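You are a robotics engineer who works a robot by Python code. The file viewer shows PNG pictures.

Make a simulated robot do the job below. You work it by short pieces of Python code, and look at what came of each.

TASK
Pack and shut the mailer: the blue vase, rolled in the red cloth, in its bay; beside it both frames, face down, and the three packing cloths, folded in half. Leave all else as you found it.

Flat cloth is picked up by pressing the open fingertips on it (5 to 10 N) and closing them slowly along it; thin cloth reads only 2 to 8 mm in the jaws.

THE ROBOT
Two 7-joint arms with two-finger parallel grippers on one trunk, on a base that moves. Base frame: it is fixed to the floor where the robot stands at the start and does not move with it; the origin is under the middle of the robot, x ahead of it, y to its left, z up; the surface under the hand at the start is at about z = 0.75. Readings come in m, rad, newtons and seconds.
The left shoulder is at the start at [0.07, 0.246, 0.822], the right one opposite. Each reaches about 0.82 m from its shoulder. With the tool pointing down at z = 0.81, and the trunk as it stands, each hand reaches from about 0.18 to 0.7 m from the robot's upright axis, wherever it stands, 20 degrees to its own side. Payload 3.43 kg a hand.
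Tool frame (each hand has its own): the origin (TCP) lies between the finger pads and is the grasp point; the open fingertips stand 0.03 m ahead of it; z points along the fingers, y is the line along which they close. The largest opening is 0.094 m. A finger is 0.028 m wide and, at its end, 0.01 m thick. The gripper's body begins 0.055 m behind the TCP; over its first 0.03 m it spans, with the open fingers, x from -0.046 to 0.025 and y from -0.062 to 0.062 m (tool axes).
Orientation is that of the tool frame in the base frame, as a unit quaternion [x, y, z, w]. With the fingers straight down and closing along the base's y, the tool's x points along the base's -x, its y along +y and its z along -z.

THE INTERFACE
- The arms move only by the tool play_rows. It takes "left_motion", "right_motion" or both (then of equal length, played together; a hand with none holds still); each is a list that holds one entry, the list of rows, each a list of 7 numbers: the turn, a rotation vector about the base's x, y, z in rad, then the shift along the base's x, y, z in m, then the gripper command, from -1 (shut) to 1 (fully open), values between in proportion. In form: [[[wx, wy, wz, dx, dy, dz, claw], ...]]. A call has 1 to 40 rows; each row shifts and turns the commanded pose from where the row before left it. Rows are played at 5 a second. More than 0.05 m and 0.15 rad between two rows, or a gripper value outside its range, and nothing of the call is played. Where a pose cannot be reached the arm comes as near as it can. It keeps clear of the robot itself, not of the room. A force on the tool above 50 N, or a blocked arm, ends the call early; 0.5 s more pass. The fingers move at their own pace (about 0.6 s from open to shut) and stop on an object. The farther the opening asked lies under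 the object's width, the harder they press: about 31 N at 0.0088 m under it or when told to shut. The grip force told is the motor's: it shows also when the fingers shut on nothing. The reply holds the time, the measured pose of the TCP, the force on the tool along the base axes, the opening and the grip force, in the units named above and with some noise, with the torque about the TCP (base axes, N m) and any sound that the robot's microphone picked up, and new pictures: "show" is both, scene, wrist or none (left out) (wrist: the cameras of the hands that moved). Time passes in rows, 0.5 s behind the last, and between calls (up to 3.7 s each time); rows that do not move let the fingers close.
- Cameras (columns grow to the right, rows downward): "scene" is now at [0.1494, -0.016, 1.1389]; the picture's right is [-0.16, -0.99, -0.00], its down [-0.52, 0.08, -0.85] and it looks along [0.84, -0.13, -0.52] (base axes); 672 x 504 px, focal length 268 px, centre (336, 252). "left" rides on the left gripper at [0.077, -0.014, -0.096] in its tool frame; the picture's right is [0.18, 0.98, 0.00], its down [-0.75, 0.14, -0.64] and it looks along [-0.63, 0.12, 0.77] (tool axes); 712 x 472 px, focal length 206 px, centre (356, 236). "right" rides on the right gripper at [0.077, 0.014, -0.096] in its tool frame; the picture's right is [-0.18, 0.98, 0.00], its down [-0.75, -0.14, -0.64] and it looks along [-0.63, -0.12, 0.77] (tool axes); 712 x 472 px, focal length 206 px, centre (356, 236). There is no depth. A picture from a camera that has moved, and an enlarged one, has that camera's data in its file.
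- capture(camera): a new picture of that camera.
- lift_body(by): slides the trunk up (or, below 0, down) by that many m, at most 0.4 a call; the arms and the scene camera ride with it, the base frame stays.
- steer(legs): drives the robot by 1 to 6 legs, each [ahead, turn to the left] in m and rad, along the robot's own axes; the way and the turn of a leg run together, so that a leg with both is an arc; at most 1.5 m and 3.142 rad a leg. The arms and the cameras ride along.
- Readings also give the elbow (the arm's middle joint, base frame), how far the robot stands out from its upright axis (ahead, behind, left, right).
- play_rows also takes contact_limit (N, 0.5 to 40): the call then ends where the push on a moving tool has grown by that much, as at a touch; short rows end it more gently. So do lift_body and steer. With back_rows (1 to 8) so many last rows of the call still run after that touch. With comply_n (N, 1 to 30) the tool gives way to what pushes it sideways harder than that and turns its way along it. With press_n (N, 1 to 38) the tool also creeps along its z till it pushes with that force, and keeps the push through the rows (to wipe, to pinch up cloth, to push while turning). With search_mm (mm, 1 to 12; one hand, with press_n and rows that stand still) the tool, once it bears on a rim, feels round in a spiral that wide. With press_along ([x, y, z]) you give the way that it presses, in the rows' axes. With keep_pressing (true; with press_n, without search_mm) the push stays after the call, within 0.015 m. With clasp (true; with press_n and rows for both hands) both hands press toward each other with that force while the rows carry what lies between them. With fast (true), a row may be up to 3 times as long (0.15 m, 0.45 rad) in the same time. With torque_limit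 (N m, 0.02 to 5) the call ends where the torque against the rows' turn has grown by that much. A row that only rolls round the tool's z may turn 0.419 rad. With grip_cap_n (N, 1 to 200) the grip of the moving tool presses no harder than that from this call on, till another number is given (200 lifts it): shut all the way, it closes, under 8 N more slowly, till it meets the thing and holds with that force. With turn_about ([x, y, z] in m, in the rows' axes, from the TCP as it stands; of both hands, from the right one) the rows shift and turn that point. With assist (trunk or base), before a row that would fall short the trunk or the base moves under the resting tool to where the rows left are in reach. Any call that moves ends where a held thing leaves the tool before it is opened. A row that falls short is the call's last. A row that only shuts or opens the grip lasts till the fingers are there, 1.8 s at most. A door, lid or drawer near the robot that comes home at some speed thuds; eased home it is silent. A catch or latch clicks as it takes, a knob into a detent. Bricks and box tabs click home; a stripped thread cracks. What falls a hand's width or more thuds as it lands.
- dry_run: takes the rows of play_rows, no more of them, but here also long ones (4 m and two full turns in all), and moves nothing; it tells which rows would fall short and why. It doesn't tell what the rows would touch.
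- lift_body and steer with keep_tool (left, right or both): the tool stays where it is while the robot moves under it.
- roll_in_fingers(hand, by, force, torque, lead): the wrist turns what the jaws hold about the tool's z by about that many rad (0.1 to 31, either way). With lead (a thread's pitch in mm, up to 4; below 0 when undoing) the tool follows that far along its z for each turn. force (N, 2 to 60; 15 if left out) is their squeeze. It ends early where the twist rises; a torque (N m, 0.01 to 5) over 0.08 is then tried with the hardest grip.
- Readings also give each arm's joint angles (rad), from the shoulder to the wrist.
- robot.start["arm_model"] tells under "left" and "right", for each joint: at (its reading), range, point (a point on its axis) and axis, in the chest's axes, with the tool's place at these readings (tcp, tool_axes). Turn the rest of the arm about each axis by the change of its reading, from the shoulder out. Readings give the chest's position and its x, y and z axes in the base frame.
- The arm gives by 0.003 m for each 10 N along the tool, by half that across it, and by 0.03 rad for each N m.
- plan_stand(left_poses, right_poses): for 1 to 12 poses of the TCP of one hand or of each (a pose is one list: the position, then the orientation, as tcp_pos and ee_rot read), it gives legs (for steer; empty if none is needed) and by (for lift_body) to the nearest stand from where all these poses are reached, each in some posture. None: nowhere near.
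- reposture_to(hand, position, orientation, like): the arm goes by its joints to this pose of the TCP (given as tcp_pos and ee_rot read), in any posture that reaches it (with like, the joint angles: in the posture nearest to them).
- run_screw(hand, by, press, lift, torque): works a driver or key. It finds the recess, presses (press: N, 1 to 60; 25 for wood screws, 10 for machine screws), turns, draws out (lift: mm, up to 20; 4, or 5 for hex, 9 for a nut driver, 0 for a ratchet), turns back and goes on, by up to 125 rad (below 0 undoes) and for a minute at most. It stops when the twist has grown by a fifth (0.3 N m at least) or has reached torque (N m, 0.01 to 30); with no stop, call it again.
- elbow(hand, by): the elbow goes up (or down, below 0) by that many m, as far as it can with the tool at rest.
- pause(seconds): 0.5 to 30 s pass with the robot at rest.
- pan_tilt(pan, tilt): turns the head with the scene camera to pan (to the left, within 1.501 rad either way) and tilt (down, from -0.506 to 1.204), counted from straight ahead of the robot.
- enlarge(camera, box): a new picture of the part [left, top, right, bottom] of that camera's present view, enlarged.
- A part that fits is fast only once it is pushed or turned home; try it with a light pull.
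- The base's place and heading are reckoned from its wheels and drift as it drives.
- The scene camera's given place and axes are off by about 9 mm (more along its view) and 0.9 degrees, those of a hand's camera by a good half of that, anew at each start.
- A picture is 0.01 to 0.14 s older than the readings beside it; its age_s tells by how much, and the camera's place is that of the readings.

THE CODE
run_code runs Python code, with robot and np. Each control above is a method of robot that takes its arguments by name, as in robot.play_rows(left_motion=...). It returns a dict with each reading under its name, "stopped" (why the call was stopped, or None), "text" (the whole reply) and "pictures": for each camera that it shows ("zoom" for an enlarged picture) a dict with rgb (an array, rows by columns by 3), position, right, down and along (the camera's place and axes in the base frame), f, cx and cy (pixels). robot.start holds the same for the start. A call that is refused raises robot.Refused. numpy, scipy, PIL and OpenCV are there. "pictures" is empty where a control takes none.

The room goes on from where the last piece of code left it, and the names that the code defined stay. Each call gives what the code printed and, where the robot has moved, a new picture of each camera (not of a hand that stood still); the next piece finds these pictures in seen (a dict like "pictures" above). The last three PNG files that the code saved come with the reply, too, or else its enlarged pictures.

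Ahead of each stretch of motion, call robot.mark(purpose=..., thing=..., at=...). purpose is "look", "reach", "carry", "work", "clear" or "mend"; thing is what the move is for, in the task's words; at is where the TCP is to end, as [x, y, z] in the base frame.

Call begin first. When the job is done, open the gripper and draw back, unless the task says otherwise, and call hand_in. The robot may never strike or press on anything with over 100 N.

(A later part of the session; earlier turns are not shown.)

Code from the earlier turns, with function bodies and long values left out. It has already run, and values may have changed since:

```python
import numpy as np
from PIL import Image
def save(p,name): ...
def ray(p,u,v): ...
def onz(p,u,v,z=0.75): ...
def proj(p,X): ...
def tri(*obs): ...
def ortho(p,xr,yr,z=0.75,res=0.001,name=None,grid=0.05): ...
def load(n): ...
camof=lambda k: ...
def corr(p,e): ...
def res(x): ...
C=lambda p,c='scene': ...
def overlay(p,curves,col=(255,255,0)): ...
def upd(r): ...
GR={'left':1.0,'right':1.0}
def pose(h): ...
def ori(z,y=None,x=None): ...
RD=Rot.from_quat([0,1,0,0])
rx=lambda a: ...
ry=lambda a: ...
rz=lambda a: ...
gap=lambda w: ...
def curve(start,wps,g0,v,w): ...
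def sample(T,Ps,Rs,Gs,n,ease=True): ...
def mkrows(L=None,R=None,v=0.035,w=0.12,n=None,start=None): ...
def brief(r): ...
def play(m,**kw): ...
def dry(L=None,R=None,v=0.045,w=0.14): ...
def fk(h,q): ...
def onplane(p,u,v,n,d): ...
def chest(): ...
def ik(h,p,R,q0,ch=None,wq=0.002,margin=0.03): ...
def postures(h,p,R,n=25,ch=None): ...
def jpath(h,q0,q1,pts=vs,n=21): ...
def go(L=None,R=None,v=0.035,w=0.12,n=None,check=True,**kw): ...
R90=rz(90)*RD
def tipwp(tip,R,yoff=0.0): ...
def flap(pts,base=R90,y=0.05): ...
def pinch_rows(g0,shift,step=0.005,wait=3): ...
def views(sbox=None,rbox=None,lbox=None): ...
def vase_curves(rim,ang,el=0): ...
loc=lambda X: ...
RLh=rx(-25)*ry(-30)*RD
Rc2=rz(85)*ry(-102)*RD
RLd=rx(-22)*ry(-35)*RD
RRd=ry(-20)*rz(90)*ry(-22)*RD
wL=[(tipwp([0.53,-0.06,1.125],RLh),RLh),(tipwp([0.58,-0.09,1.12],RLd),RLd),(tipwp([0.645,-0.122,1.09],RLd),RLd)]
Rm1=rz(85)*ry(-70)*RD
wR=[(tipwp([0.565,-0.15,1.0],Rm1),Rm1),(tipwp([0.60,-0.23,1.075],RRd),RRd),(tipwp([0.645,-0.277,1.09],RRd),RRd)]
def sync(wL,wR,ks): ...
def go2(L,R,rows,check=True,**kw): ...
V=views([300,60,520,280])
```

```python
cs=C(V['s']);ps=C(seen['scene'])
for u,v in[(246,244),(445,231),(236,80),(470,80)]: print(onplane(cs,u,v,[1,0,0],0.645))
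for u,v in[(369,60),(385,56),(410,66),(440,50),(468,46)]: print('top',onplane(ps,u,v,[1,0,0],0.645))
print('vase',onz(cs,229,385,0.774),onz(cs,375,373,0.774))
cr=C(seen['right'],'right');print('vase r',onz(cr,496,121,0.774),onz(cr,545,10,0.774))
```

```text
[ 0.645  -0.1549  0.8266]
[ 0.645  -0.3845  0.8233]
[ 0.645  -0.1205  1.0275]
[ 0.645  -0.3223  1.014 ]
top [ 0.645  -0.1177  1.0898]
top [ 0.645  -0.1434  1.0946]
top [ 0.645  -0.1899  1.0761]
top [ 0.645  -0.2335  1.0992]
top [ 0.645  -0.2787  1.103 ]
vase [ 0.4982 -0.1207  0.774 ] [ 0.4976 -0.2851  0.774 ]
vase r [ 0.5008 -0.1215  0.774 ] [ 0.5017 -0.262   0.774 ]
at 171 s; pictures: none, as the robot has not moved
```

```python
V=views([300,30,520,250],[330,0,530,250],[130,0,480,220])
print(V['s'].get('age_s'))
```

```text
0.029
at 172 s; pictures: 315_zoom.png, 316_zoom.png, 317_zoom.png
```

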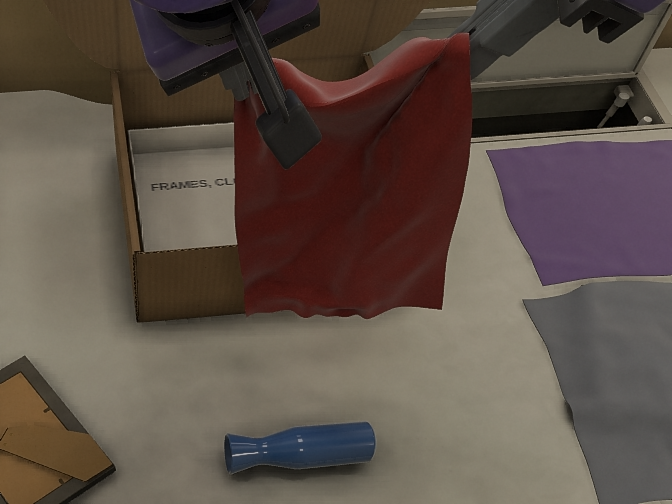

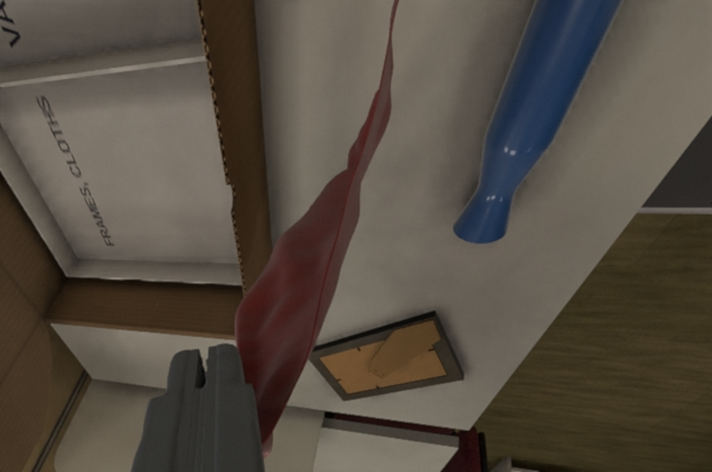

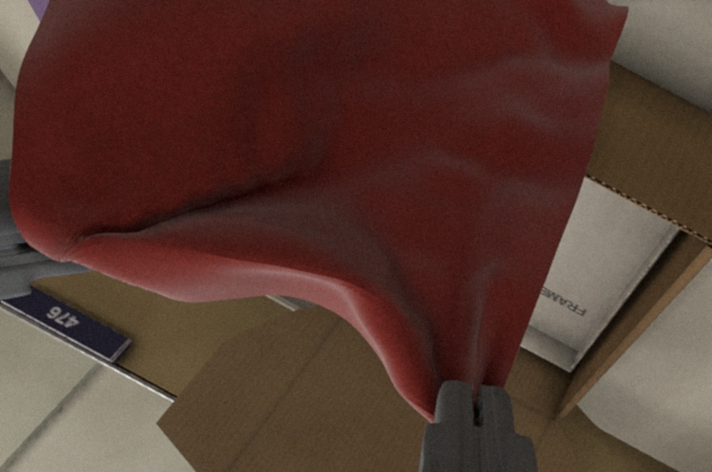

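```python
cs,cr,cl=C(V['s']),C(V['r'],'right'),C(V['l'],'left')
X=tri((cs,245,313),(cl,628,8));print(X)
for x in (0.62,0.63,0.64): print(x,[onplane(cs,u,v,[1,0,0],x) for u,v in[(442,309),(470,150),(470,35),(236,200)]])
print(tri((cs,470,35),(cl,65,262)),tri((cs,325,104),(cl,335,290)))
```

```text
(array([ 0.6511, -0.157 ,  0.8184]), [0.0013279077105242578, 0.001327907710524333])
0.62 [array([ 0.62  , -0.3672,  0.839 ]), array([ 0.62  , -0.3058,  1.0329]), array([ 0.62  , -0.2644,  1.1192]), array([ 0.62, -0.12,  1.  ])]
0.63 [array([ 0.63  , -0.3755,  0.8264]), array([ 0.63  , -0.3126,  1.0249]), array([ 0.63  , -0.2702,  1.1132]), array([ 0.63  , -0.1225,  0.9911])]
0.64 [array([ 0.64  , -0.3837,  0.8137]), array([ 0.64  , -0.3194,  1.0168]), array([ 0.64  , -0.2761,  1.1071]), array([ 0.64  , -0.1249,  0.9823])]
(array([ 0.6491, -0.2786,  1.1055]), [0.003684192479830522, 0.0036841924798303254]) (array([ 0.6078, -0.1704,  1.0884]), [0.0017968036462620164, 0.0017968036462620025])
at 172 s; pictures: none, as the robot has not moved
```

```python
pl_,_=pose('left');pr_,_=pose('right')
r=go(L=[(pl_+[0.005,0.022,-0.012],RLd)],R=[(pr_+[0.005,-0.008,-0.025],RRd)],v=0.006,contact_limit=3)
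V=views([300,30,520,250],None,[130,0,480,220])
```

```text
t=174.1 stopped=None
 l p=[ 0.6321 -0.0909  1.1002] z=[ 0.58 -0.31 -0.76] y=[-0.    0.93 -0.38] F=[0.2, -0.3, -0.1] M=[0.01, 0.01, 0.02] gap=0.0018 grip=27.2
 r p=[ 0.6398 -0.2955  1.092 ] z=[ 0.32  0.37 -0.87] y=[-0.94  0.   -0.34] F=[-0.3, 0.2, 0.4] M=[0.01, -0.01, 0.0] gap=0.0018 grip=24.1 
 left joints allow a turn about the tool's z of: [4.887, -1.92] | right joints allow a turn about the tool's z of: [4.887, -2.269]
at 174 s; pictures: scene, right, left, 320_zoom.png, 321_zoom.png
```

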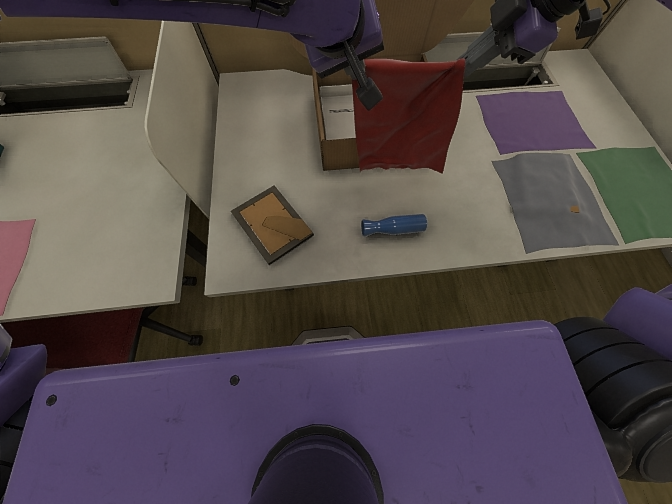

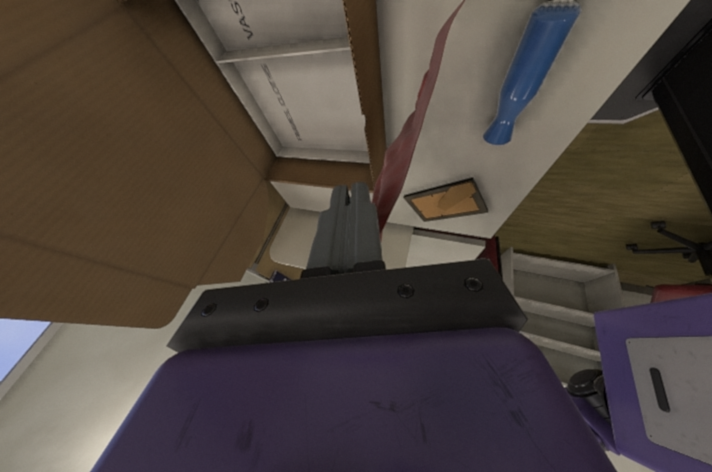

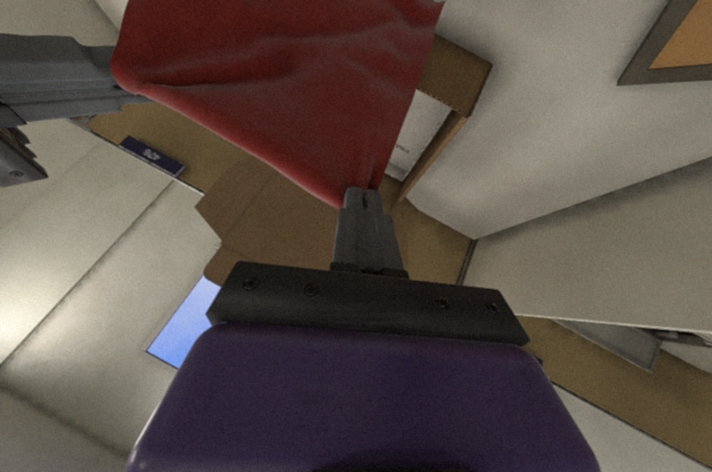

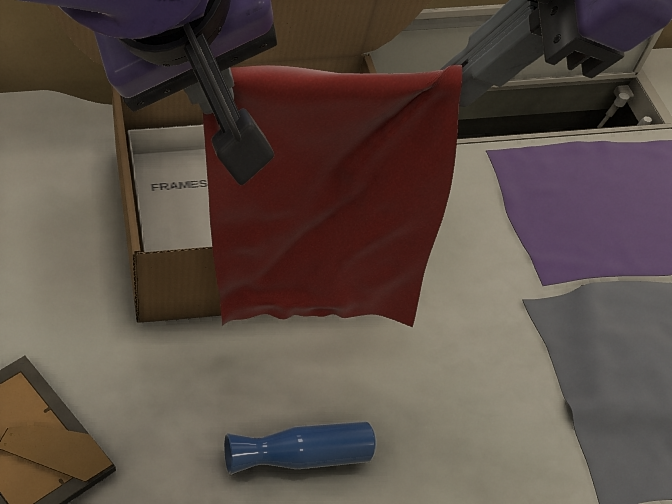

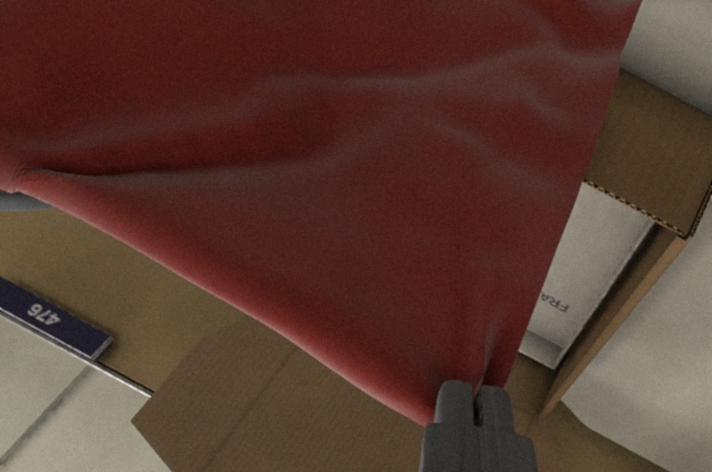

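```python
cs=C(V['s'])
for x in (0.635,0.645): print(x,[onplane(cs,u,v,[1,0,0],x).round(3) for u,v in[(223,325),(412,326),(210,200),(447,200),(462,68),(330,70),(330,315)]])
tl=pose('left')[0]+pose('left')[1].apply([0,0,0.03]);tr=pose('right')[0]+pose('right')[1].apply([0,0,0.03]);print(tl,tr)
yl,yr=tl[1]+0.008,tr[1]+0.008
pts=[(0.668,1.04,-35),(0.655,1.018,-35),(0.60,0.965,-28),(0.535,0.905,-18),(0.48,0.862,-10),(0.442,0.822,-6),(0.44,0.79,-4),(0.452,0.768,-2)]
RLf=lambda a:rx(-15)*ry(a)*RD
RRf=lambda a:ry(a*0.6+2)*rz(90)*ry(-15)*RD
wL=[(tipwp([x,yl,z+0.003],RLf(a)),RLf(a)) for x,z,a in pts];wR=[(tipwp([x,yr,z-0.003],RRf(a)),RRf(a)) for x,z,a in pts]
go2(wL,wR,[3,2,4,4,4,4,3,3],check='only')
```

```text
0.635 [array([ 0.635, -0.128,  0.821]), array([ 0.635, -0.355,  0.793]), array([ 0.635, -0.101,  0.988]), array([ 0.635, -0.318,  0.972]), array([ 0.635, -0.278,  1.088]), array([ 0.635, -0.179,  1.092]), array([ 0.635, -0.249,  0.824])]
0.645 [array([ 0.645, -0.131,  0.809]), array([ 0.645, -0.363,  0.78 ]), array([ 0.645, -0.103,  0.98 ]), array([ 0.645, -0.325,  0.962]), array([ 0.645, -0.284,  1.082]), array([ 0.645, -0.183,  1.086]), array([ 0.645, -0.254,  0.812])]
[ 0.6494 -0.1001  1.0775] [ 0.6494 -0.2844  1.0658]
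every row is in reach
at 175 s; pictures: scene
```

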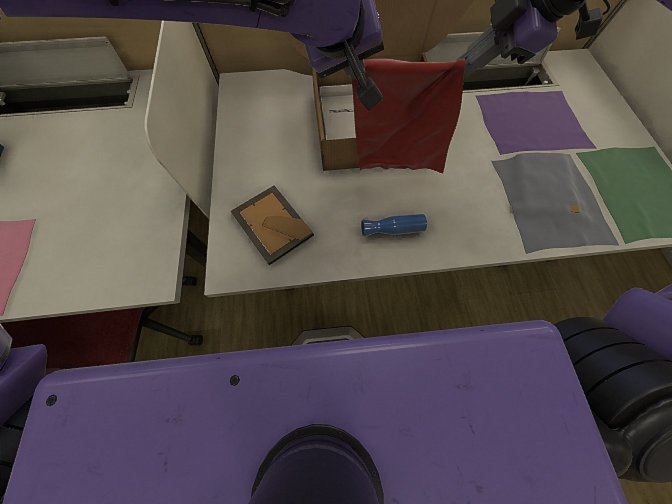

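```python
yl,yr=-0.101,-0.284
pts=[(0.668,1.035,-35),(0.655,1.012,-35),(0.60,0.96,-28),(0.535,0.902,-18),(0.48,0.858,-10),(0.447,0.82,-6),(0.445,0.79,-4),(0.455,0.772,-2)]
dy=[0.012,0.012,0.008,0.004,0,0,0,0];dz=[0.012,0.012,0.011,0.009,0.006,0.003,0,0];dx=[0,0,0,-0.002,-0.004,-0.006,-0.005,-0.002]
wL=[(tipwp([x+dx[i],yl+dy[i],z+dz[i]],RLf(a)),RLf(a)) for i,(x,z,a) in enumerate(pts)];wR=[(tipwp([x-dx[i],yr+dy[i],z-dz[i]],RRf(a)),RRf(a)) for i,(x,z,a) in enumerate(pts)]
robot.mark(purpose='work',thing='red cloth',at=list(map(float,wR[-1][0])))
r=go2(wL,wR,[4,2,4,4,4,4,3,3])
V=views([320,140,480,280],[150,0,560,280],[150,0,560,280])
```

```text
t=180.7 stopped=None
 l p=[ 0.4524 -0.0926  0.8017] z=[ 0.03 -0.25 -0.97] y=[ 0.    0.97 -0.25] F=[-0.6, 1.0, -0.8] M=[-0.18, -0.12, 0.06] gap=0.0018 grip=27.2
 r p=[ 0.4573 -0.2921  0.8008] z=[-0.01  0.26 -0.97] y=[-1.   -0.    0.01] F=[-0.7, 0.3, 0.3] M=[0.0, -0.14, -0.06] gap=0.0018 grip=24.5 
 left joints allow a turn about the tool's z of: [4.887, -1.571] | right joints allow a turn about the tool's z of: [5.585, -2.269]
at 181 s; pictures: scene, right, left, 327_zoom.png, 328_zoom.png, 329_zoom.png
```

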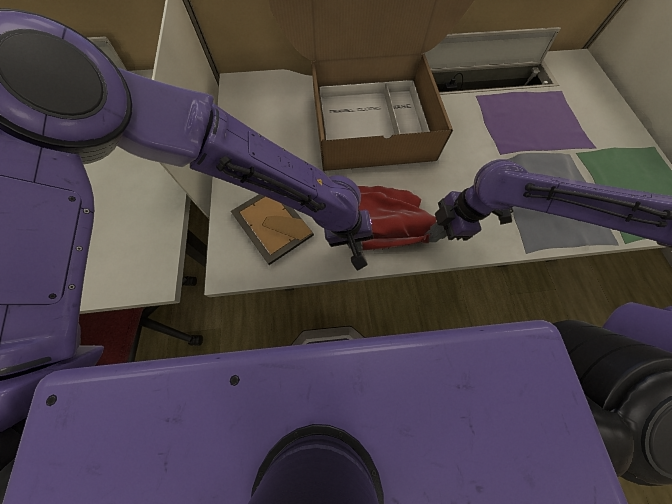

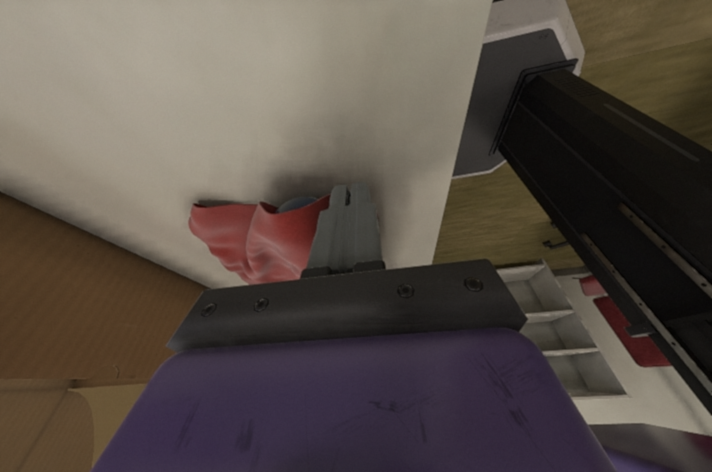

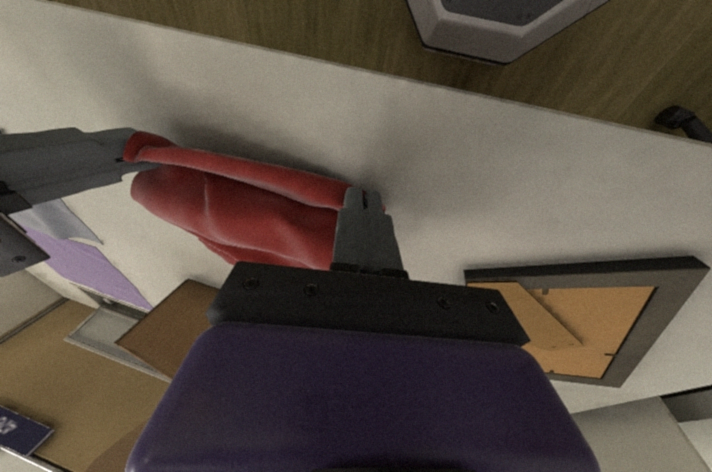

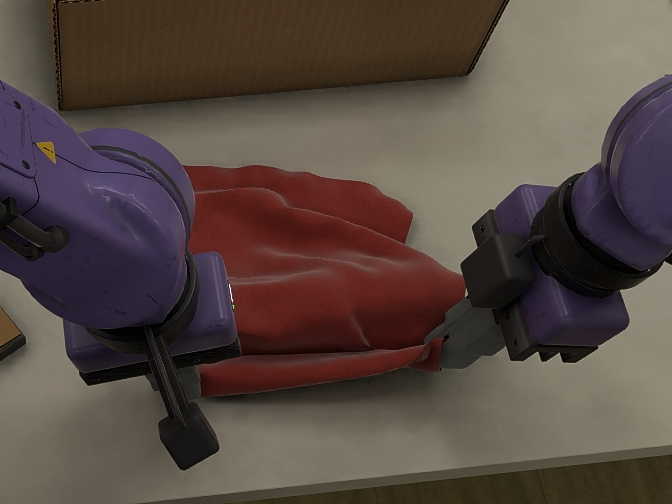

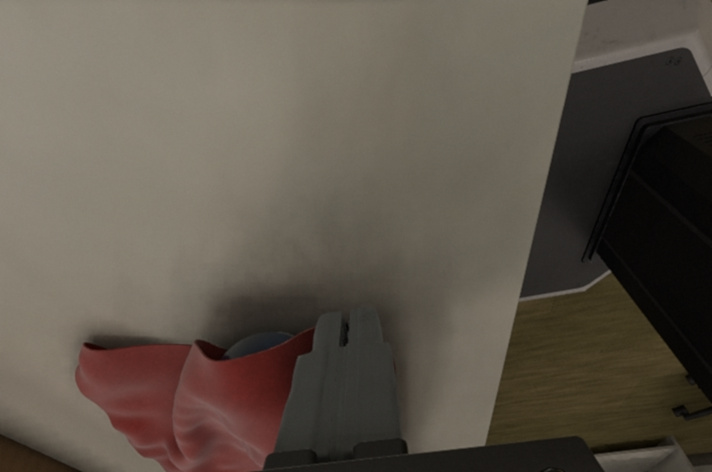

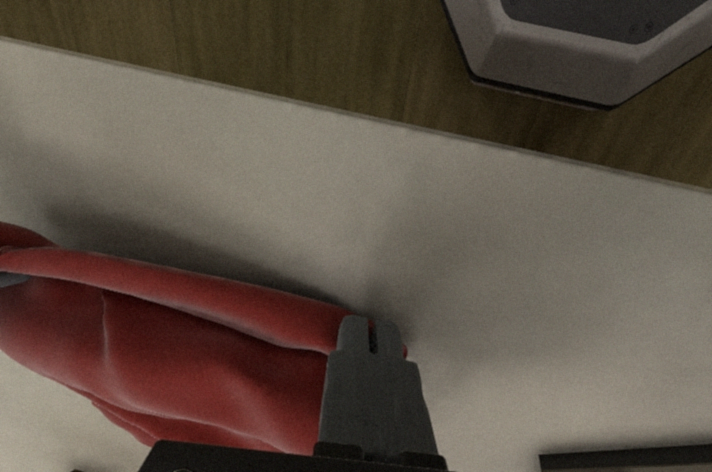

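```python
pts=[(0.465,0.83,-4),(0.505,0.868,-8),(0.545,0.855,-10),(0.535,0.826,-8),(0.497,0.816,-5),(0.466,0.797,-3),(0.462,0.768,-2)]
wL=[(tipwp([x-0.002,yl,z],RLf(a)),RLf(a)) for i,(x,z,a) in enumerate(pts)];wR=[(tipwp([x+0.002,yr-0.002,z],RRf(a)),RRf(a)) for i,(x,z,a) in enumerate(pts)]
wR=[(p+[0,0,0.004] if i in(3,4) else p,R) for i,(p,R) in enumerate(wR)]
r=go2(wL,wR,[4,3,3,2,3,3,3])
V=views([320,140,480,280],[150,100,460,280],[100,80,460,280])
```

```text
t=185.5 stopped=None
 l p=[ 0.4592 -0.0937  0.7971] z=[ 0.04 -0.26 -0.96] y=[ 0.    0.97 -0.26] F=[-0.3, 0.9, -0.8] M=[-0.19, -0.07, 0.06] gap=0.0018 grip=27.2
 r p=[ 0.4644 -0.2939  0.7969] z=[-0.01  0.26 -0.96] y=[-1.    0.    0.01] F=[-0.8, 0.3, 0.3] M=[0.01, -0.14, -0.06] gap=0.0018 grip=23.8 
 left joints allow a turn about the tool's z of: [4.887, -1.745] | right joints allow a turn about the tool's z of: [5.585, -2.269]
at 186 s; pictures: scene, right, left, 333_zoom.png, 334_zoom.png, 335_zoom.png
```

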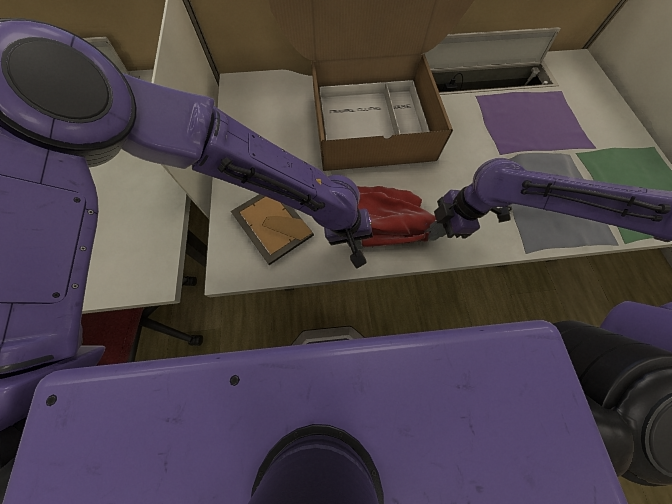

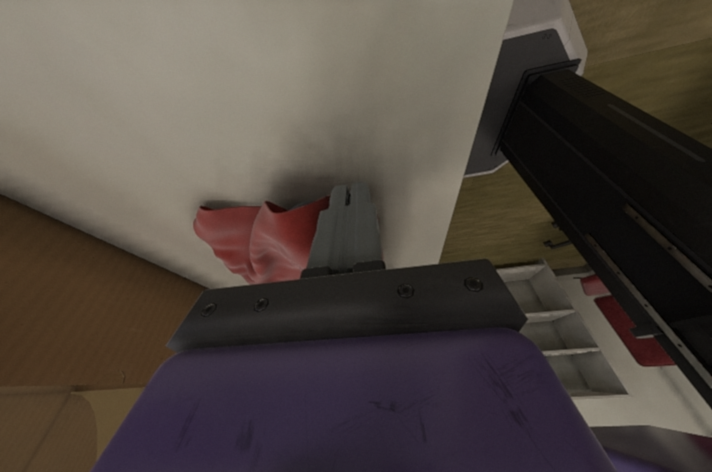

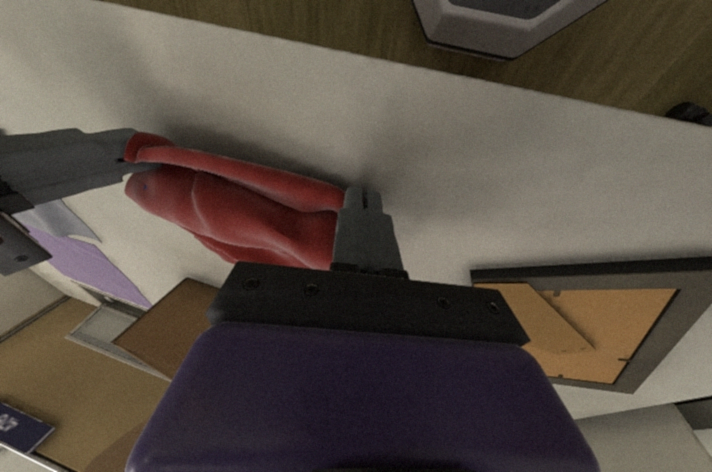

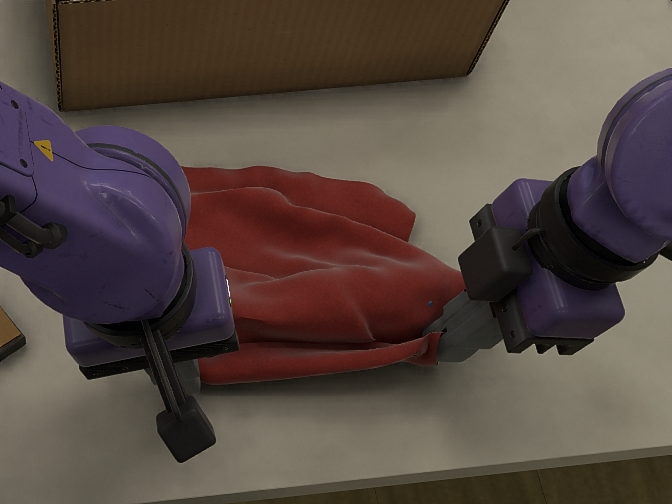

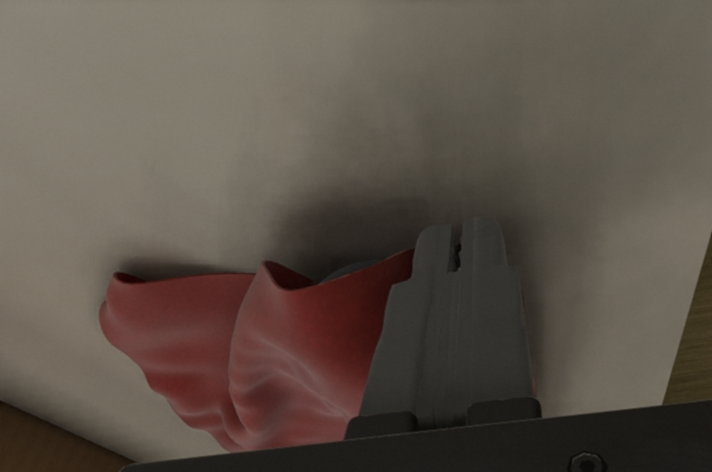

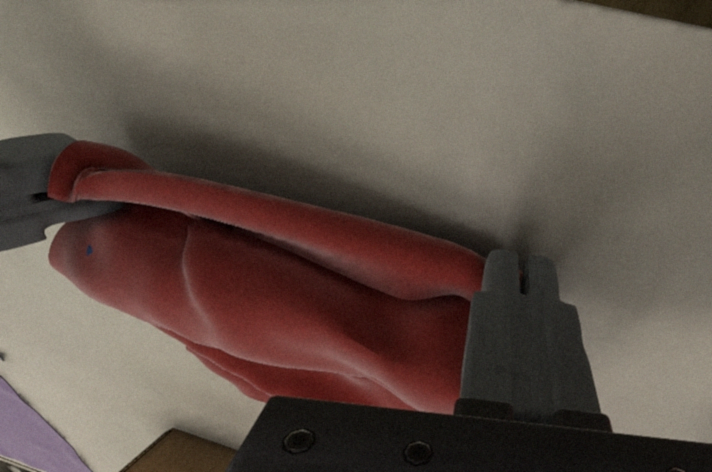

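```python
robot.mark(purpose='clear',thing='red cloth',at=[0.45,0.02,0.92])
pl_,Rl_=pose('left');pr_,Rr_=pose('right')
r=play({'left_motion':[[[0,0,0,0,0.003,0.001,gap(0.016)],[0,0,0,0,0.003,0.002,gap(0.022)]]],'right_motion':[[[0,0,0,0,-0.001,0,gap(0.012)],[0,0,0,0,-0.004,0.001,gap(0.014)]]]})
r=go2([(pl_+[0,0.025,0.025],Rl_),(pl_+[0,0.06,0.08],Rl_),([0.45,0.02,0.93],rx(-15)*RD,gap(0.028))],[(pr_+[0,-0.035,0.008],Rr_),(pr_+[0.01,-0.045,0.07],Rr_,gap(0.04)),([0.50,-0.27,0.89],R90,gap(0.075))],[4,3,4])
V=views([320,150,470,270],[200,40,520,280],[50,40,400,280])
```

```text
t=186.6 stopped=None
 l p=[ 0.4589 -0.0878  0.7993] z=[ 0.04 -0.26 -0.96] y=[ 0.    0.97 -0.26] F=[-0.4, 0.5, -1.1] M=[-0.12, -0.09, 0.05] gap=0.0218 grip=0.0
 r p=[ 0.4646 -0.2986  0.7973] z=[-0.02  0.26 -0.96] y=[-1.   -0.    0.02] F=[-0.5, 0.8, 0.3] M=[-0.06, -0.08, -0.03] gap=0.0138 grip=0.1 
 left joints allow a turn about the tool's z of: [4.887, -1.745] | right joints allow a turn about the tool's z of: [5.585, -2.269]
t=189.5 stopped=None
 l p=[0.4497 0.0197 0.93  ] z=[-0.   -0.26 -0.96] y=[-0.    0.96 -0.26] F=[-0.3, 0.3, -1.4] M=[-0.1, -0.08, 0.04] gap=0.0288 grip=0.0
 r p=[ 0.4999 -0.2706  0.89  ] z=[ 0.01  0.   -1.  ] y=[-1.   -0.   -0.01] F=[-0.6, 0.6, -0.5] M=[0.01, -0.08, -0.05] gap=0.0751 grip=0.0 
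 left joints allow a turn about the tool's z of: [5.061, -2.793] | right joints allow a turn about the tool's z of: [4.887, -2.793]
at 189 s; pictures: scene, right, left, 340_zoom.png, 341_zoom.png, 342_zoom.png
```

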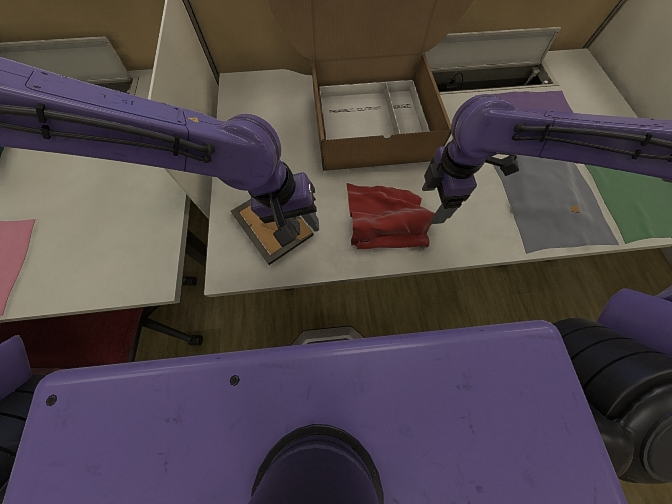

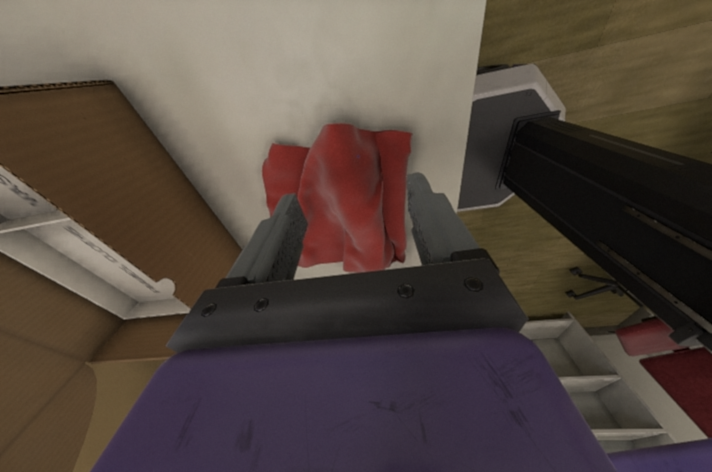

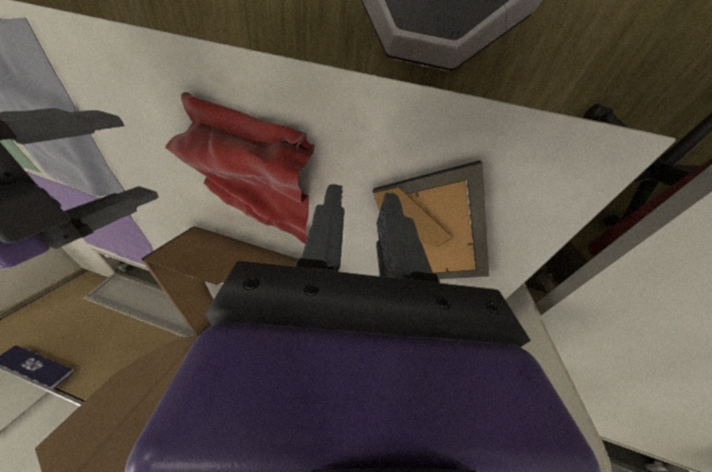

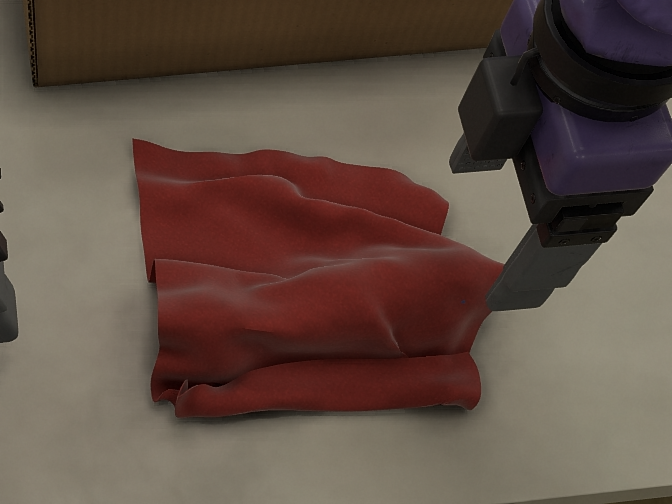

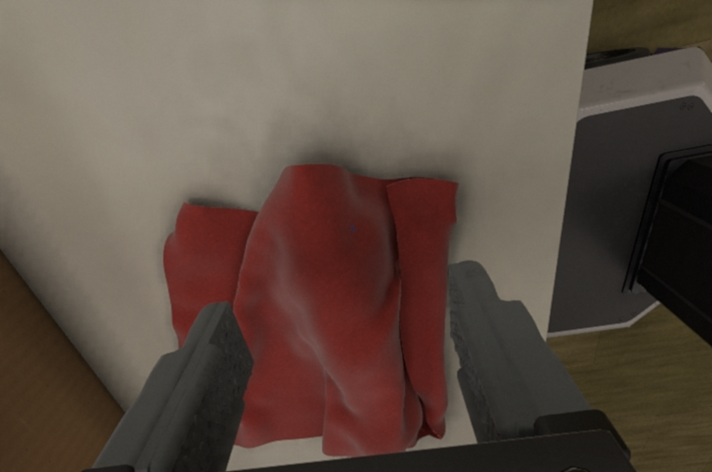

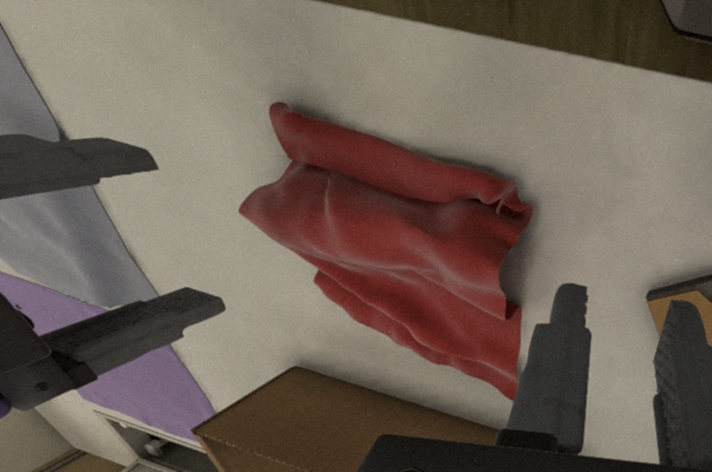

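```python
cs,cr,cl=C(V['s']),C(V['r'],'right'),C(V['l'],'left')
print(tri((C(load(333)),430,303),(C(load(335),'left'),89,249)),tri((cs,463,300),(cr,352,229)))
print('curl',tri((cs,186,382),(cl,505,195)),'ridge',tri((cs,393,335),(cl,326,205)))
a=ortho(cs,(0.40,0.68),(-0.36,-0.04),z=0.79,res=0.0006,grid=0.02);b_=ortho(cr,(0.40,0.68),(-0.36,-0.04),z=0.79,res=0.0006,grid=0.02)
Image.fromarray(np.hstack([a,b_])).save('o0.png')
```

```text
(array([ 0.4871, -0.2755,  0.7891]), [0.000360143169379475, 0.00036014316937944027]) (array([ 0.4975, -0.277 ,  0.7834]), [0.0007601761037569481, 0.0007601761037569492])
curl (array([ 0.4629, -0.1059,  0.763 ]), [0.0050878370713048965, 0.005087837071304743]) ridge (array([ 0.4857, -0.2325,  0.7807]), [0.006092602369510805, 0.006092602369510934])
at 189 s; pictures: o0.png
```

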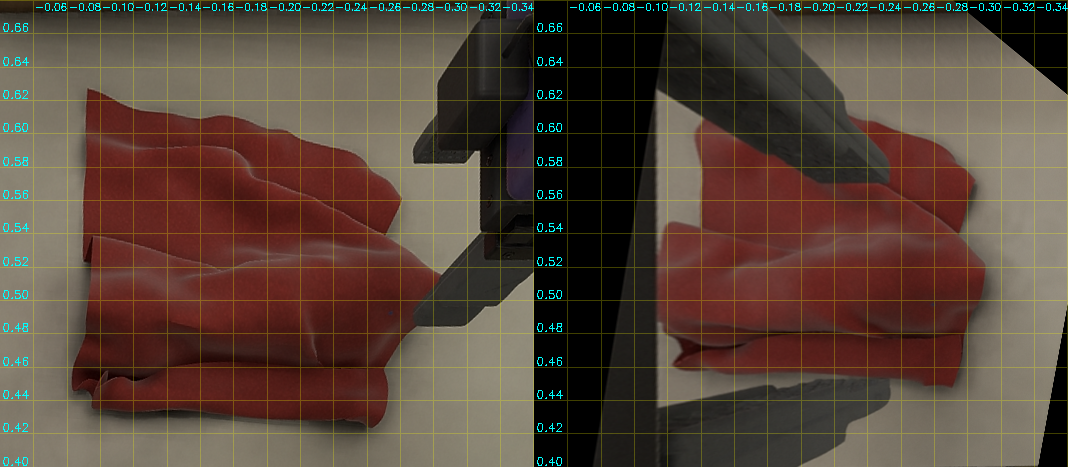

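```python
Tq=np.array([0.505,-0.219,0.7955])
robot.mark(purpose='reach',thing='blue vase',at=list(map(float,Tq)))
r=go(R=[(Tq+[0,-0.008,0.05],R90,gap(0.078)),(Tq+[0,0,0.015],R90)],v=0.02)
r=go(R=[(Tq,R90)],v=0.005,contact_limit=6)
r=play({'right_motion':[[[0,0,0,0,0,0,-1]]*2]},grip_cap_n=22)
V=views([320,150,470,270],[200,40,520,280],[50,40,400,280])
```

```text
t=191.2 stopped=None
 l p=[0.4499 0.0205 0.9299] z=[-0.   -0.26 -0.96] y=[-0.    0.96 -0.26] F=[-0.3, 1.0, -1.5] M=[-0.19, -0.07, 0.05] gap=0.0288 grip=0.0
 r p=[ 0.5051 -0.2181  0.8113] z=[-0. -0. -1.] y=[-1.    0.01 -0.  ] F=[-0.4, 1.0, -0.3] M=[-0.04, -0.06, -0.05] gap=0.0781 grip=0.1 
 right joints allow a turn about the tool's z of: [4.887, -2.793]
t=192.7 stopped=None
 l p=[0.45   0.0206 0.9299] z=[-0.01 -0.26 -0.96] y=[-0.    0.96 -0.26] F=[-0.1, 0.8, -1.0] M=[-0.14, -0.04, 0.04] gap=0.0288 grip=0.0
 r p=[ 0.5055 -0.219   0.7954] z=[-0.  0. -1.] y=[-1.   -0.01 -0.  ] F=[0.0, 0.2, 0.2] M=[-0.03, 0.0, 0.0] gap=0.0781 grip=0.0 
 right joints allow a turn about the tool's z of: [5.061, -2.793]
t=194.4 stopped=None
 l p=[0.4499 0.0206 0.9299] z=[-0.01 -0.26 -0.96] y=[-0.    0.96 -0.26] F=[-0.5, 0.7, -1.3] M=[-0.14, -0.1, 0.07] gap=0.0288 grip=0.0
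 r p=[ 0.5056 -0.2191  0.7949] z=[-0.  0. -1.] y=[-1. -0.  0.] F=[-0.7, 0.3, 0.4] M=[-0.04, -0.06, 0.0] gap=0.0487 grip=18.8 
 right joints allow a turn about the tool's z of: [5.061, -2.793]
at 194 s; pictures: scene, right, 349_zoom.png, 350_zoom.png, 351_zoom.png
```

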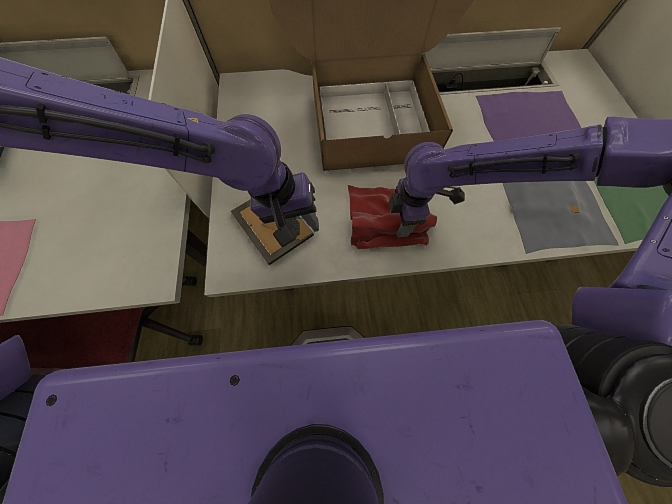

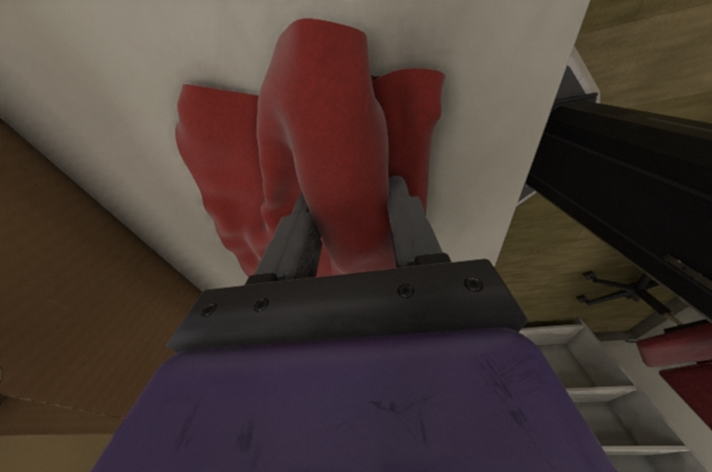

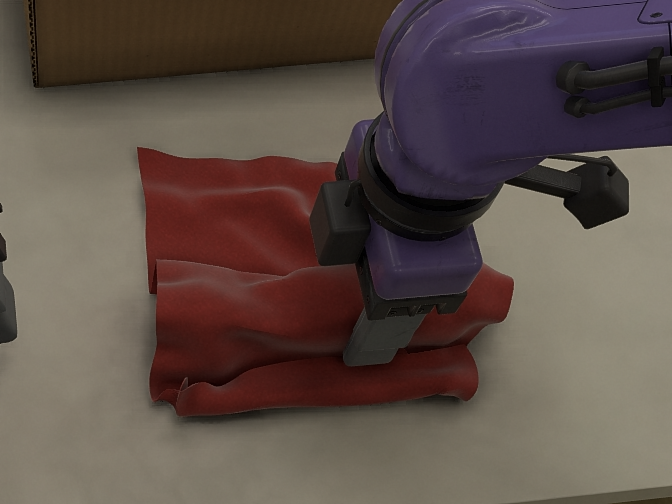

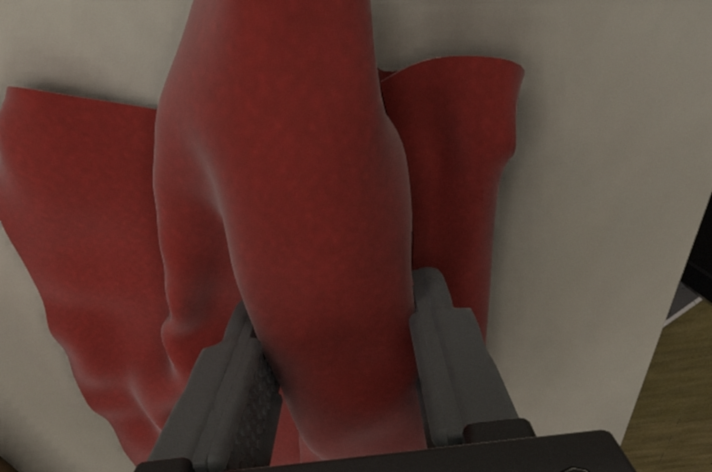

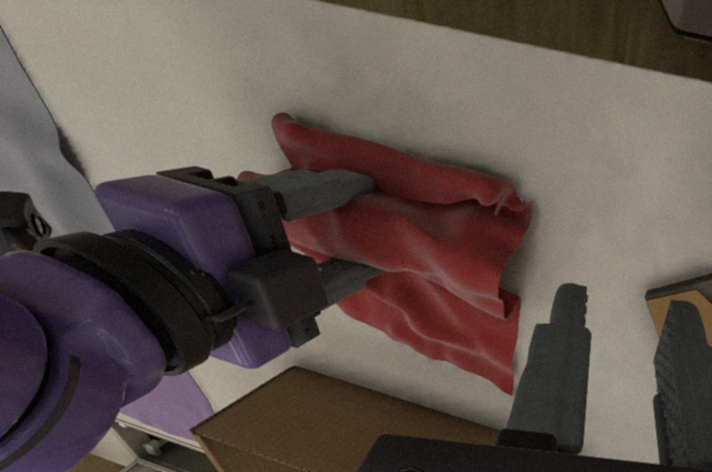

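```python
robot.mark(purpose='work',thing='blue vase',at=[0.525,-0.2,0.965])
r=go(R=[(Tq+[0,0,0.03],R90)],v=0.008)
assert r['right_finger_gap']>0.047 and r['right_ft_force'][2]<-0.5
r=go(R=[([0.515,-0.215,0.92],rz(70)*RD),([0.525,-0.20,0.965],rx(15)*RD)],v=0.02,w=0.1)
V=views([300,100,480,270],[200,0,520,280],[0,0,400,280])
```

```text
t=195.9 stopped=None
 l p=[0.4501 0.0205 0.9298] z=[-0.01 -0.26 -0.96] y=[-0.    0.96 -0.26] F=[0.0, 0.6, -1.3] M=[-0.12, -0.02, 0.05] gap=0.0288 grip=0.1
 r p=[ 0.5049 -0.2193  0.8257] z=[-0. -0. -1.] y=[-1. -0.  0.] F=[-0.1, 0.2, -1.7] M=[-0.04, 0.01, -0.01] gap=0.0482 grip=16.6 
 right joints allow a turn about the tool's z of: [4.887, -2.793]
t=200.4 stopped=None
 l p=[0.4501 0.0206 0.9297] z=[-0.01 -0.26 -0.96] y=[-0.    0.96 -0.26] F=[-0.3, 0.9, -1.3] M=[-0.19, -0.06, 0.07] gap=0.0288 grip=0.0
 r p=[ 0.525  -0.2002  0.9653] z=[ 0.01  0.26 -0.97] y=[-0.    0.97  0.26] F=[-2.5, -1.1, 1.7] M=[0.0, -0.3, 0.02] gap=0.0482 grip=17.0 
 right joints allow a turn about the tool's z of: [3.316, -4.363]
at 201 s; pictures: scene, right, 357_zoom.png, 358_zoom.png, 359_zoom.png
```

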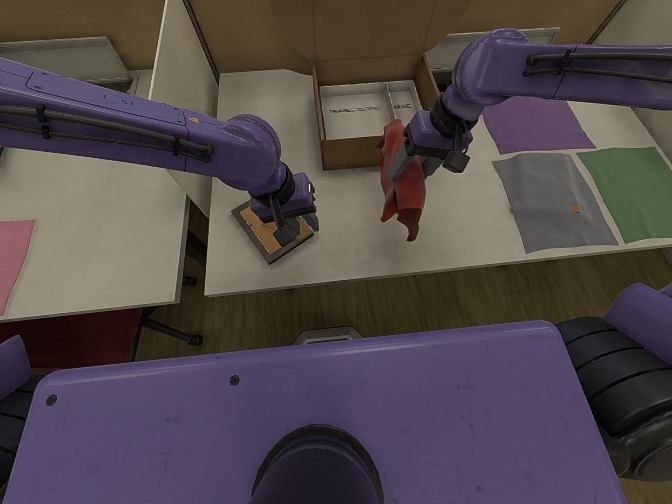

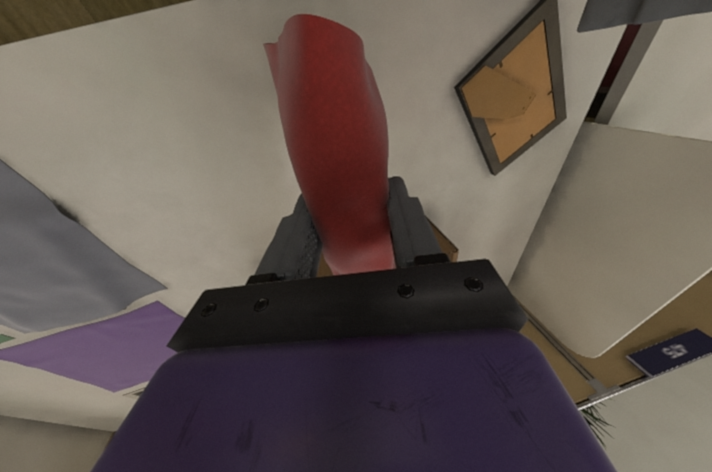

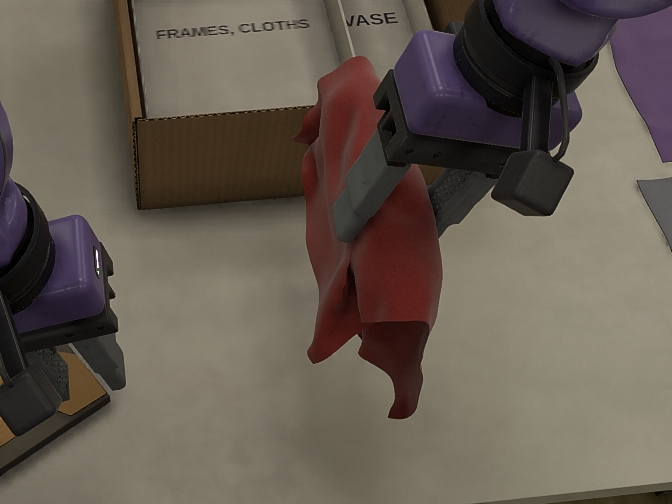

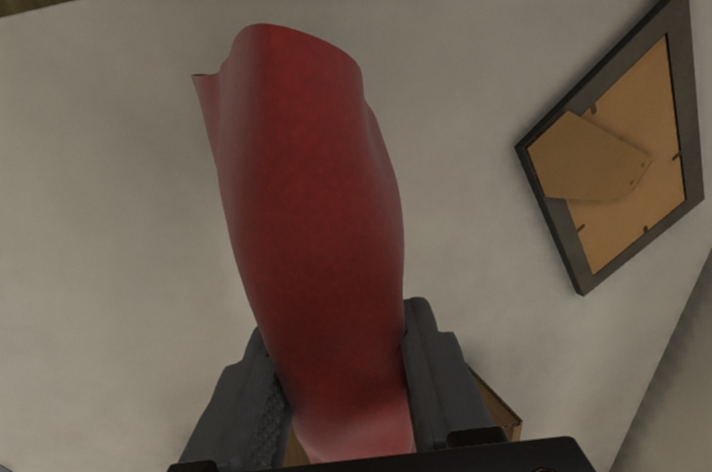

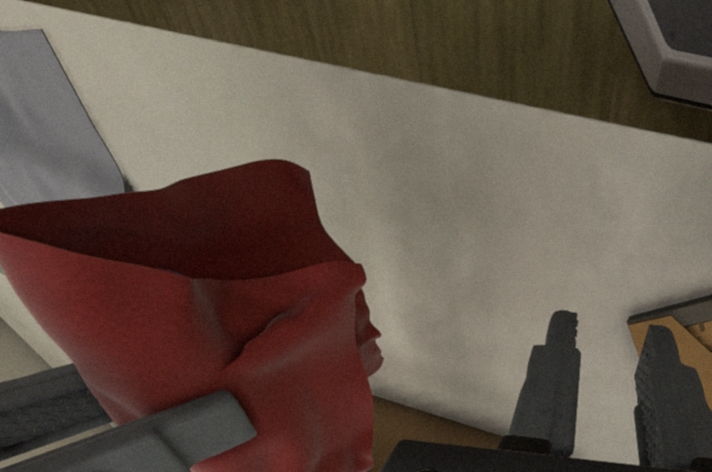

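```python
cs,cr,cl=C(V['s']),C(V['r'],'right'),C(V['l'],'left')
print('short',tri((cs,312,362),(cl,360,266)));print('tail',tri((cs,388,417),(cl,308,170)),tri((cs,410,417),(cl,275,160)))
print('top end',tri((cs,425,325),(cr,250,24)),tri((cs,362,322),(cr,355,62)))
p,R=pose('right');print('axis',p+R.apply([0,0,0.0205]))
```

```text
short (array([ 0.4658, -0.1481,  0.8611]), [0.000798119949876727, 0.0007981199498767792])
tail (array([ 0.4313, -0.2076,  0.8249]), [0.0001909542614626207, 0.00019095426146271372]) (array([ 0.4277, -0.2221,  0.8318]), [0.0010791477429256612, 0.001079147742925561])
top end (array([ 0.434 , -0.2004,  0.9532]), [0.0025512753520892466, 0.002551275352089227]) (array([ 0.4458, -0.1704,  0.936 ]), [0.007143376533483959, 0.007143376533483882])
axis [ 0.5251 -0.1949  0.9455]
at 201 s; pictures: none, as the robot has not moved
```

```python
def axwp(x,y,z,t,d=0.0205,g=None):
    R=rx(t)*RD;return (np.array([x,y,z])-R.apply([0,0,d]),R,g)
X0_=0.525
lay=[axwp(X0_,-0.185,0.905,35),axwp(X0_,-0.225,0.868,48),axwp(X0_,-0.30,0.822,55),axwp(X0_,-0.35,0.797,55),axwp(X0_,-0.362,0.788,55)]
robot.mark(purpose='work',thing='red cloth',at=list(map(float,lay[-1][0])))
r=go(R=lay,v=0.018,w=0.09)
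V=views([340,140,500,270],[200,0,560,280],[0,20,400,280])
```

```text
t=205.2 stopped=None
 l p=[0.4501 0.0205 0.9298] z=[-0.01 -0.26 -0.96] y=[-0.    0.96 -0.26] F=[-0.7, 0.9, -1.0] M=[-0.16, -0.12, 0.08] gap=0.0288 grip=0.0
 r p=[ 0.5244 -0.3788  0.7989] z=[-0.01  0.82 -0.57] y=[0.   0.57 0.82] F=[-2.5, -1.0, 3.2] M=[-0.51, -0.18, -0.14] gap=0.0482 grip=17.2 
 right joints allow a turn about the tool's z of: [3.491, -2.967]
at 205 s; pictures: scene, right, 363_zoom.png, 364_zoom.png, 365_zoom.png
```

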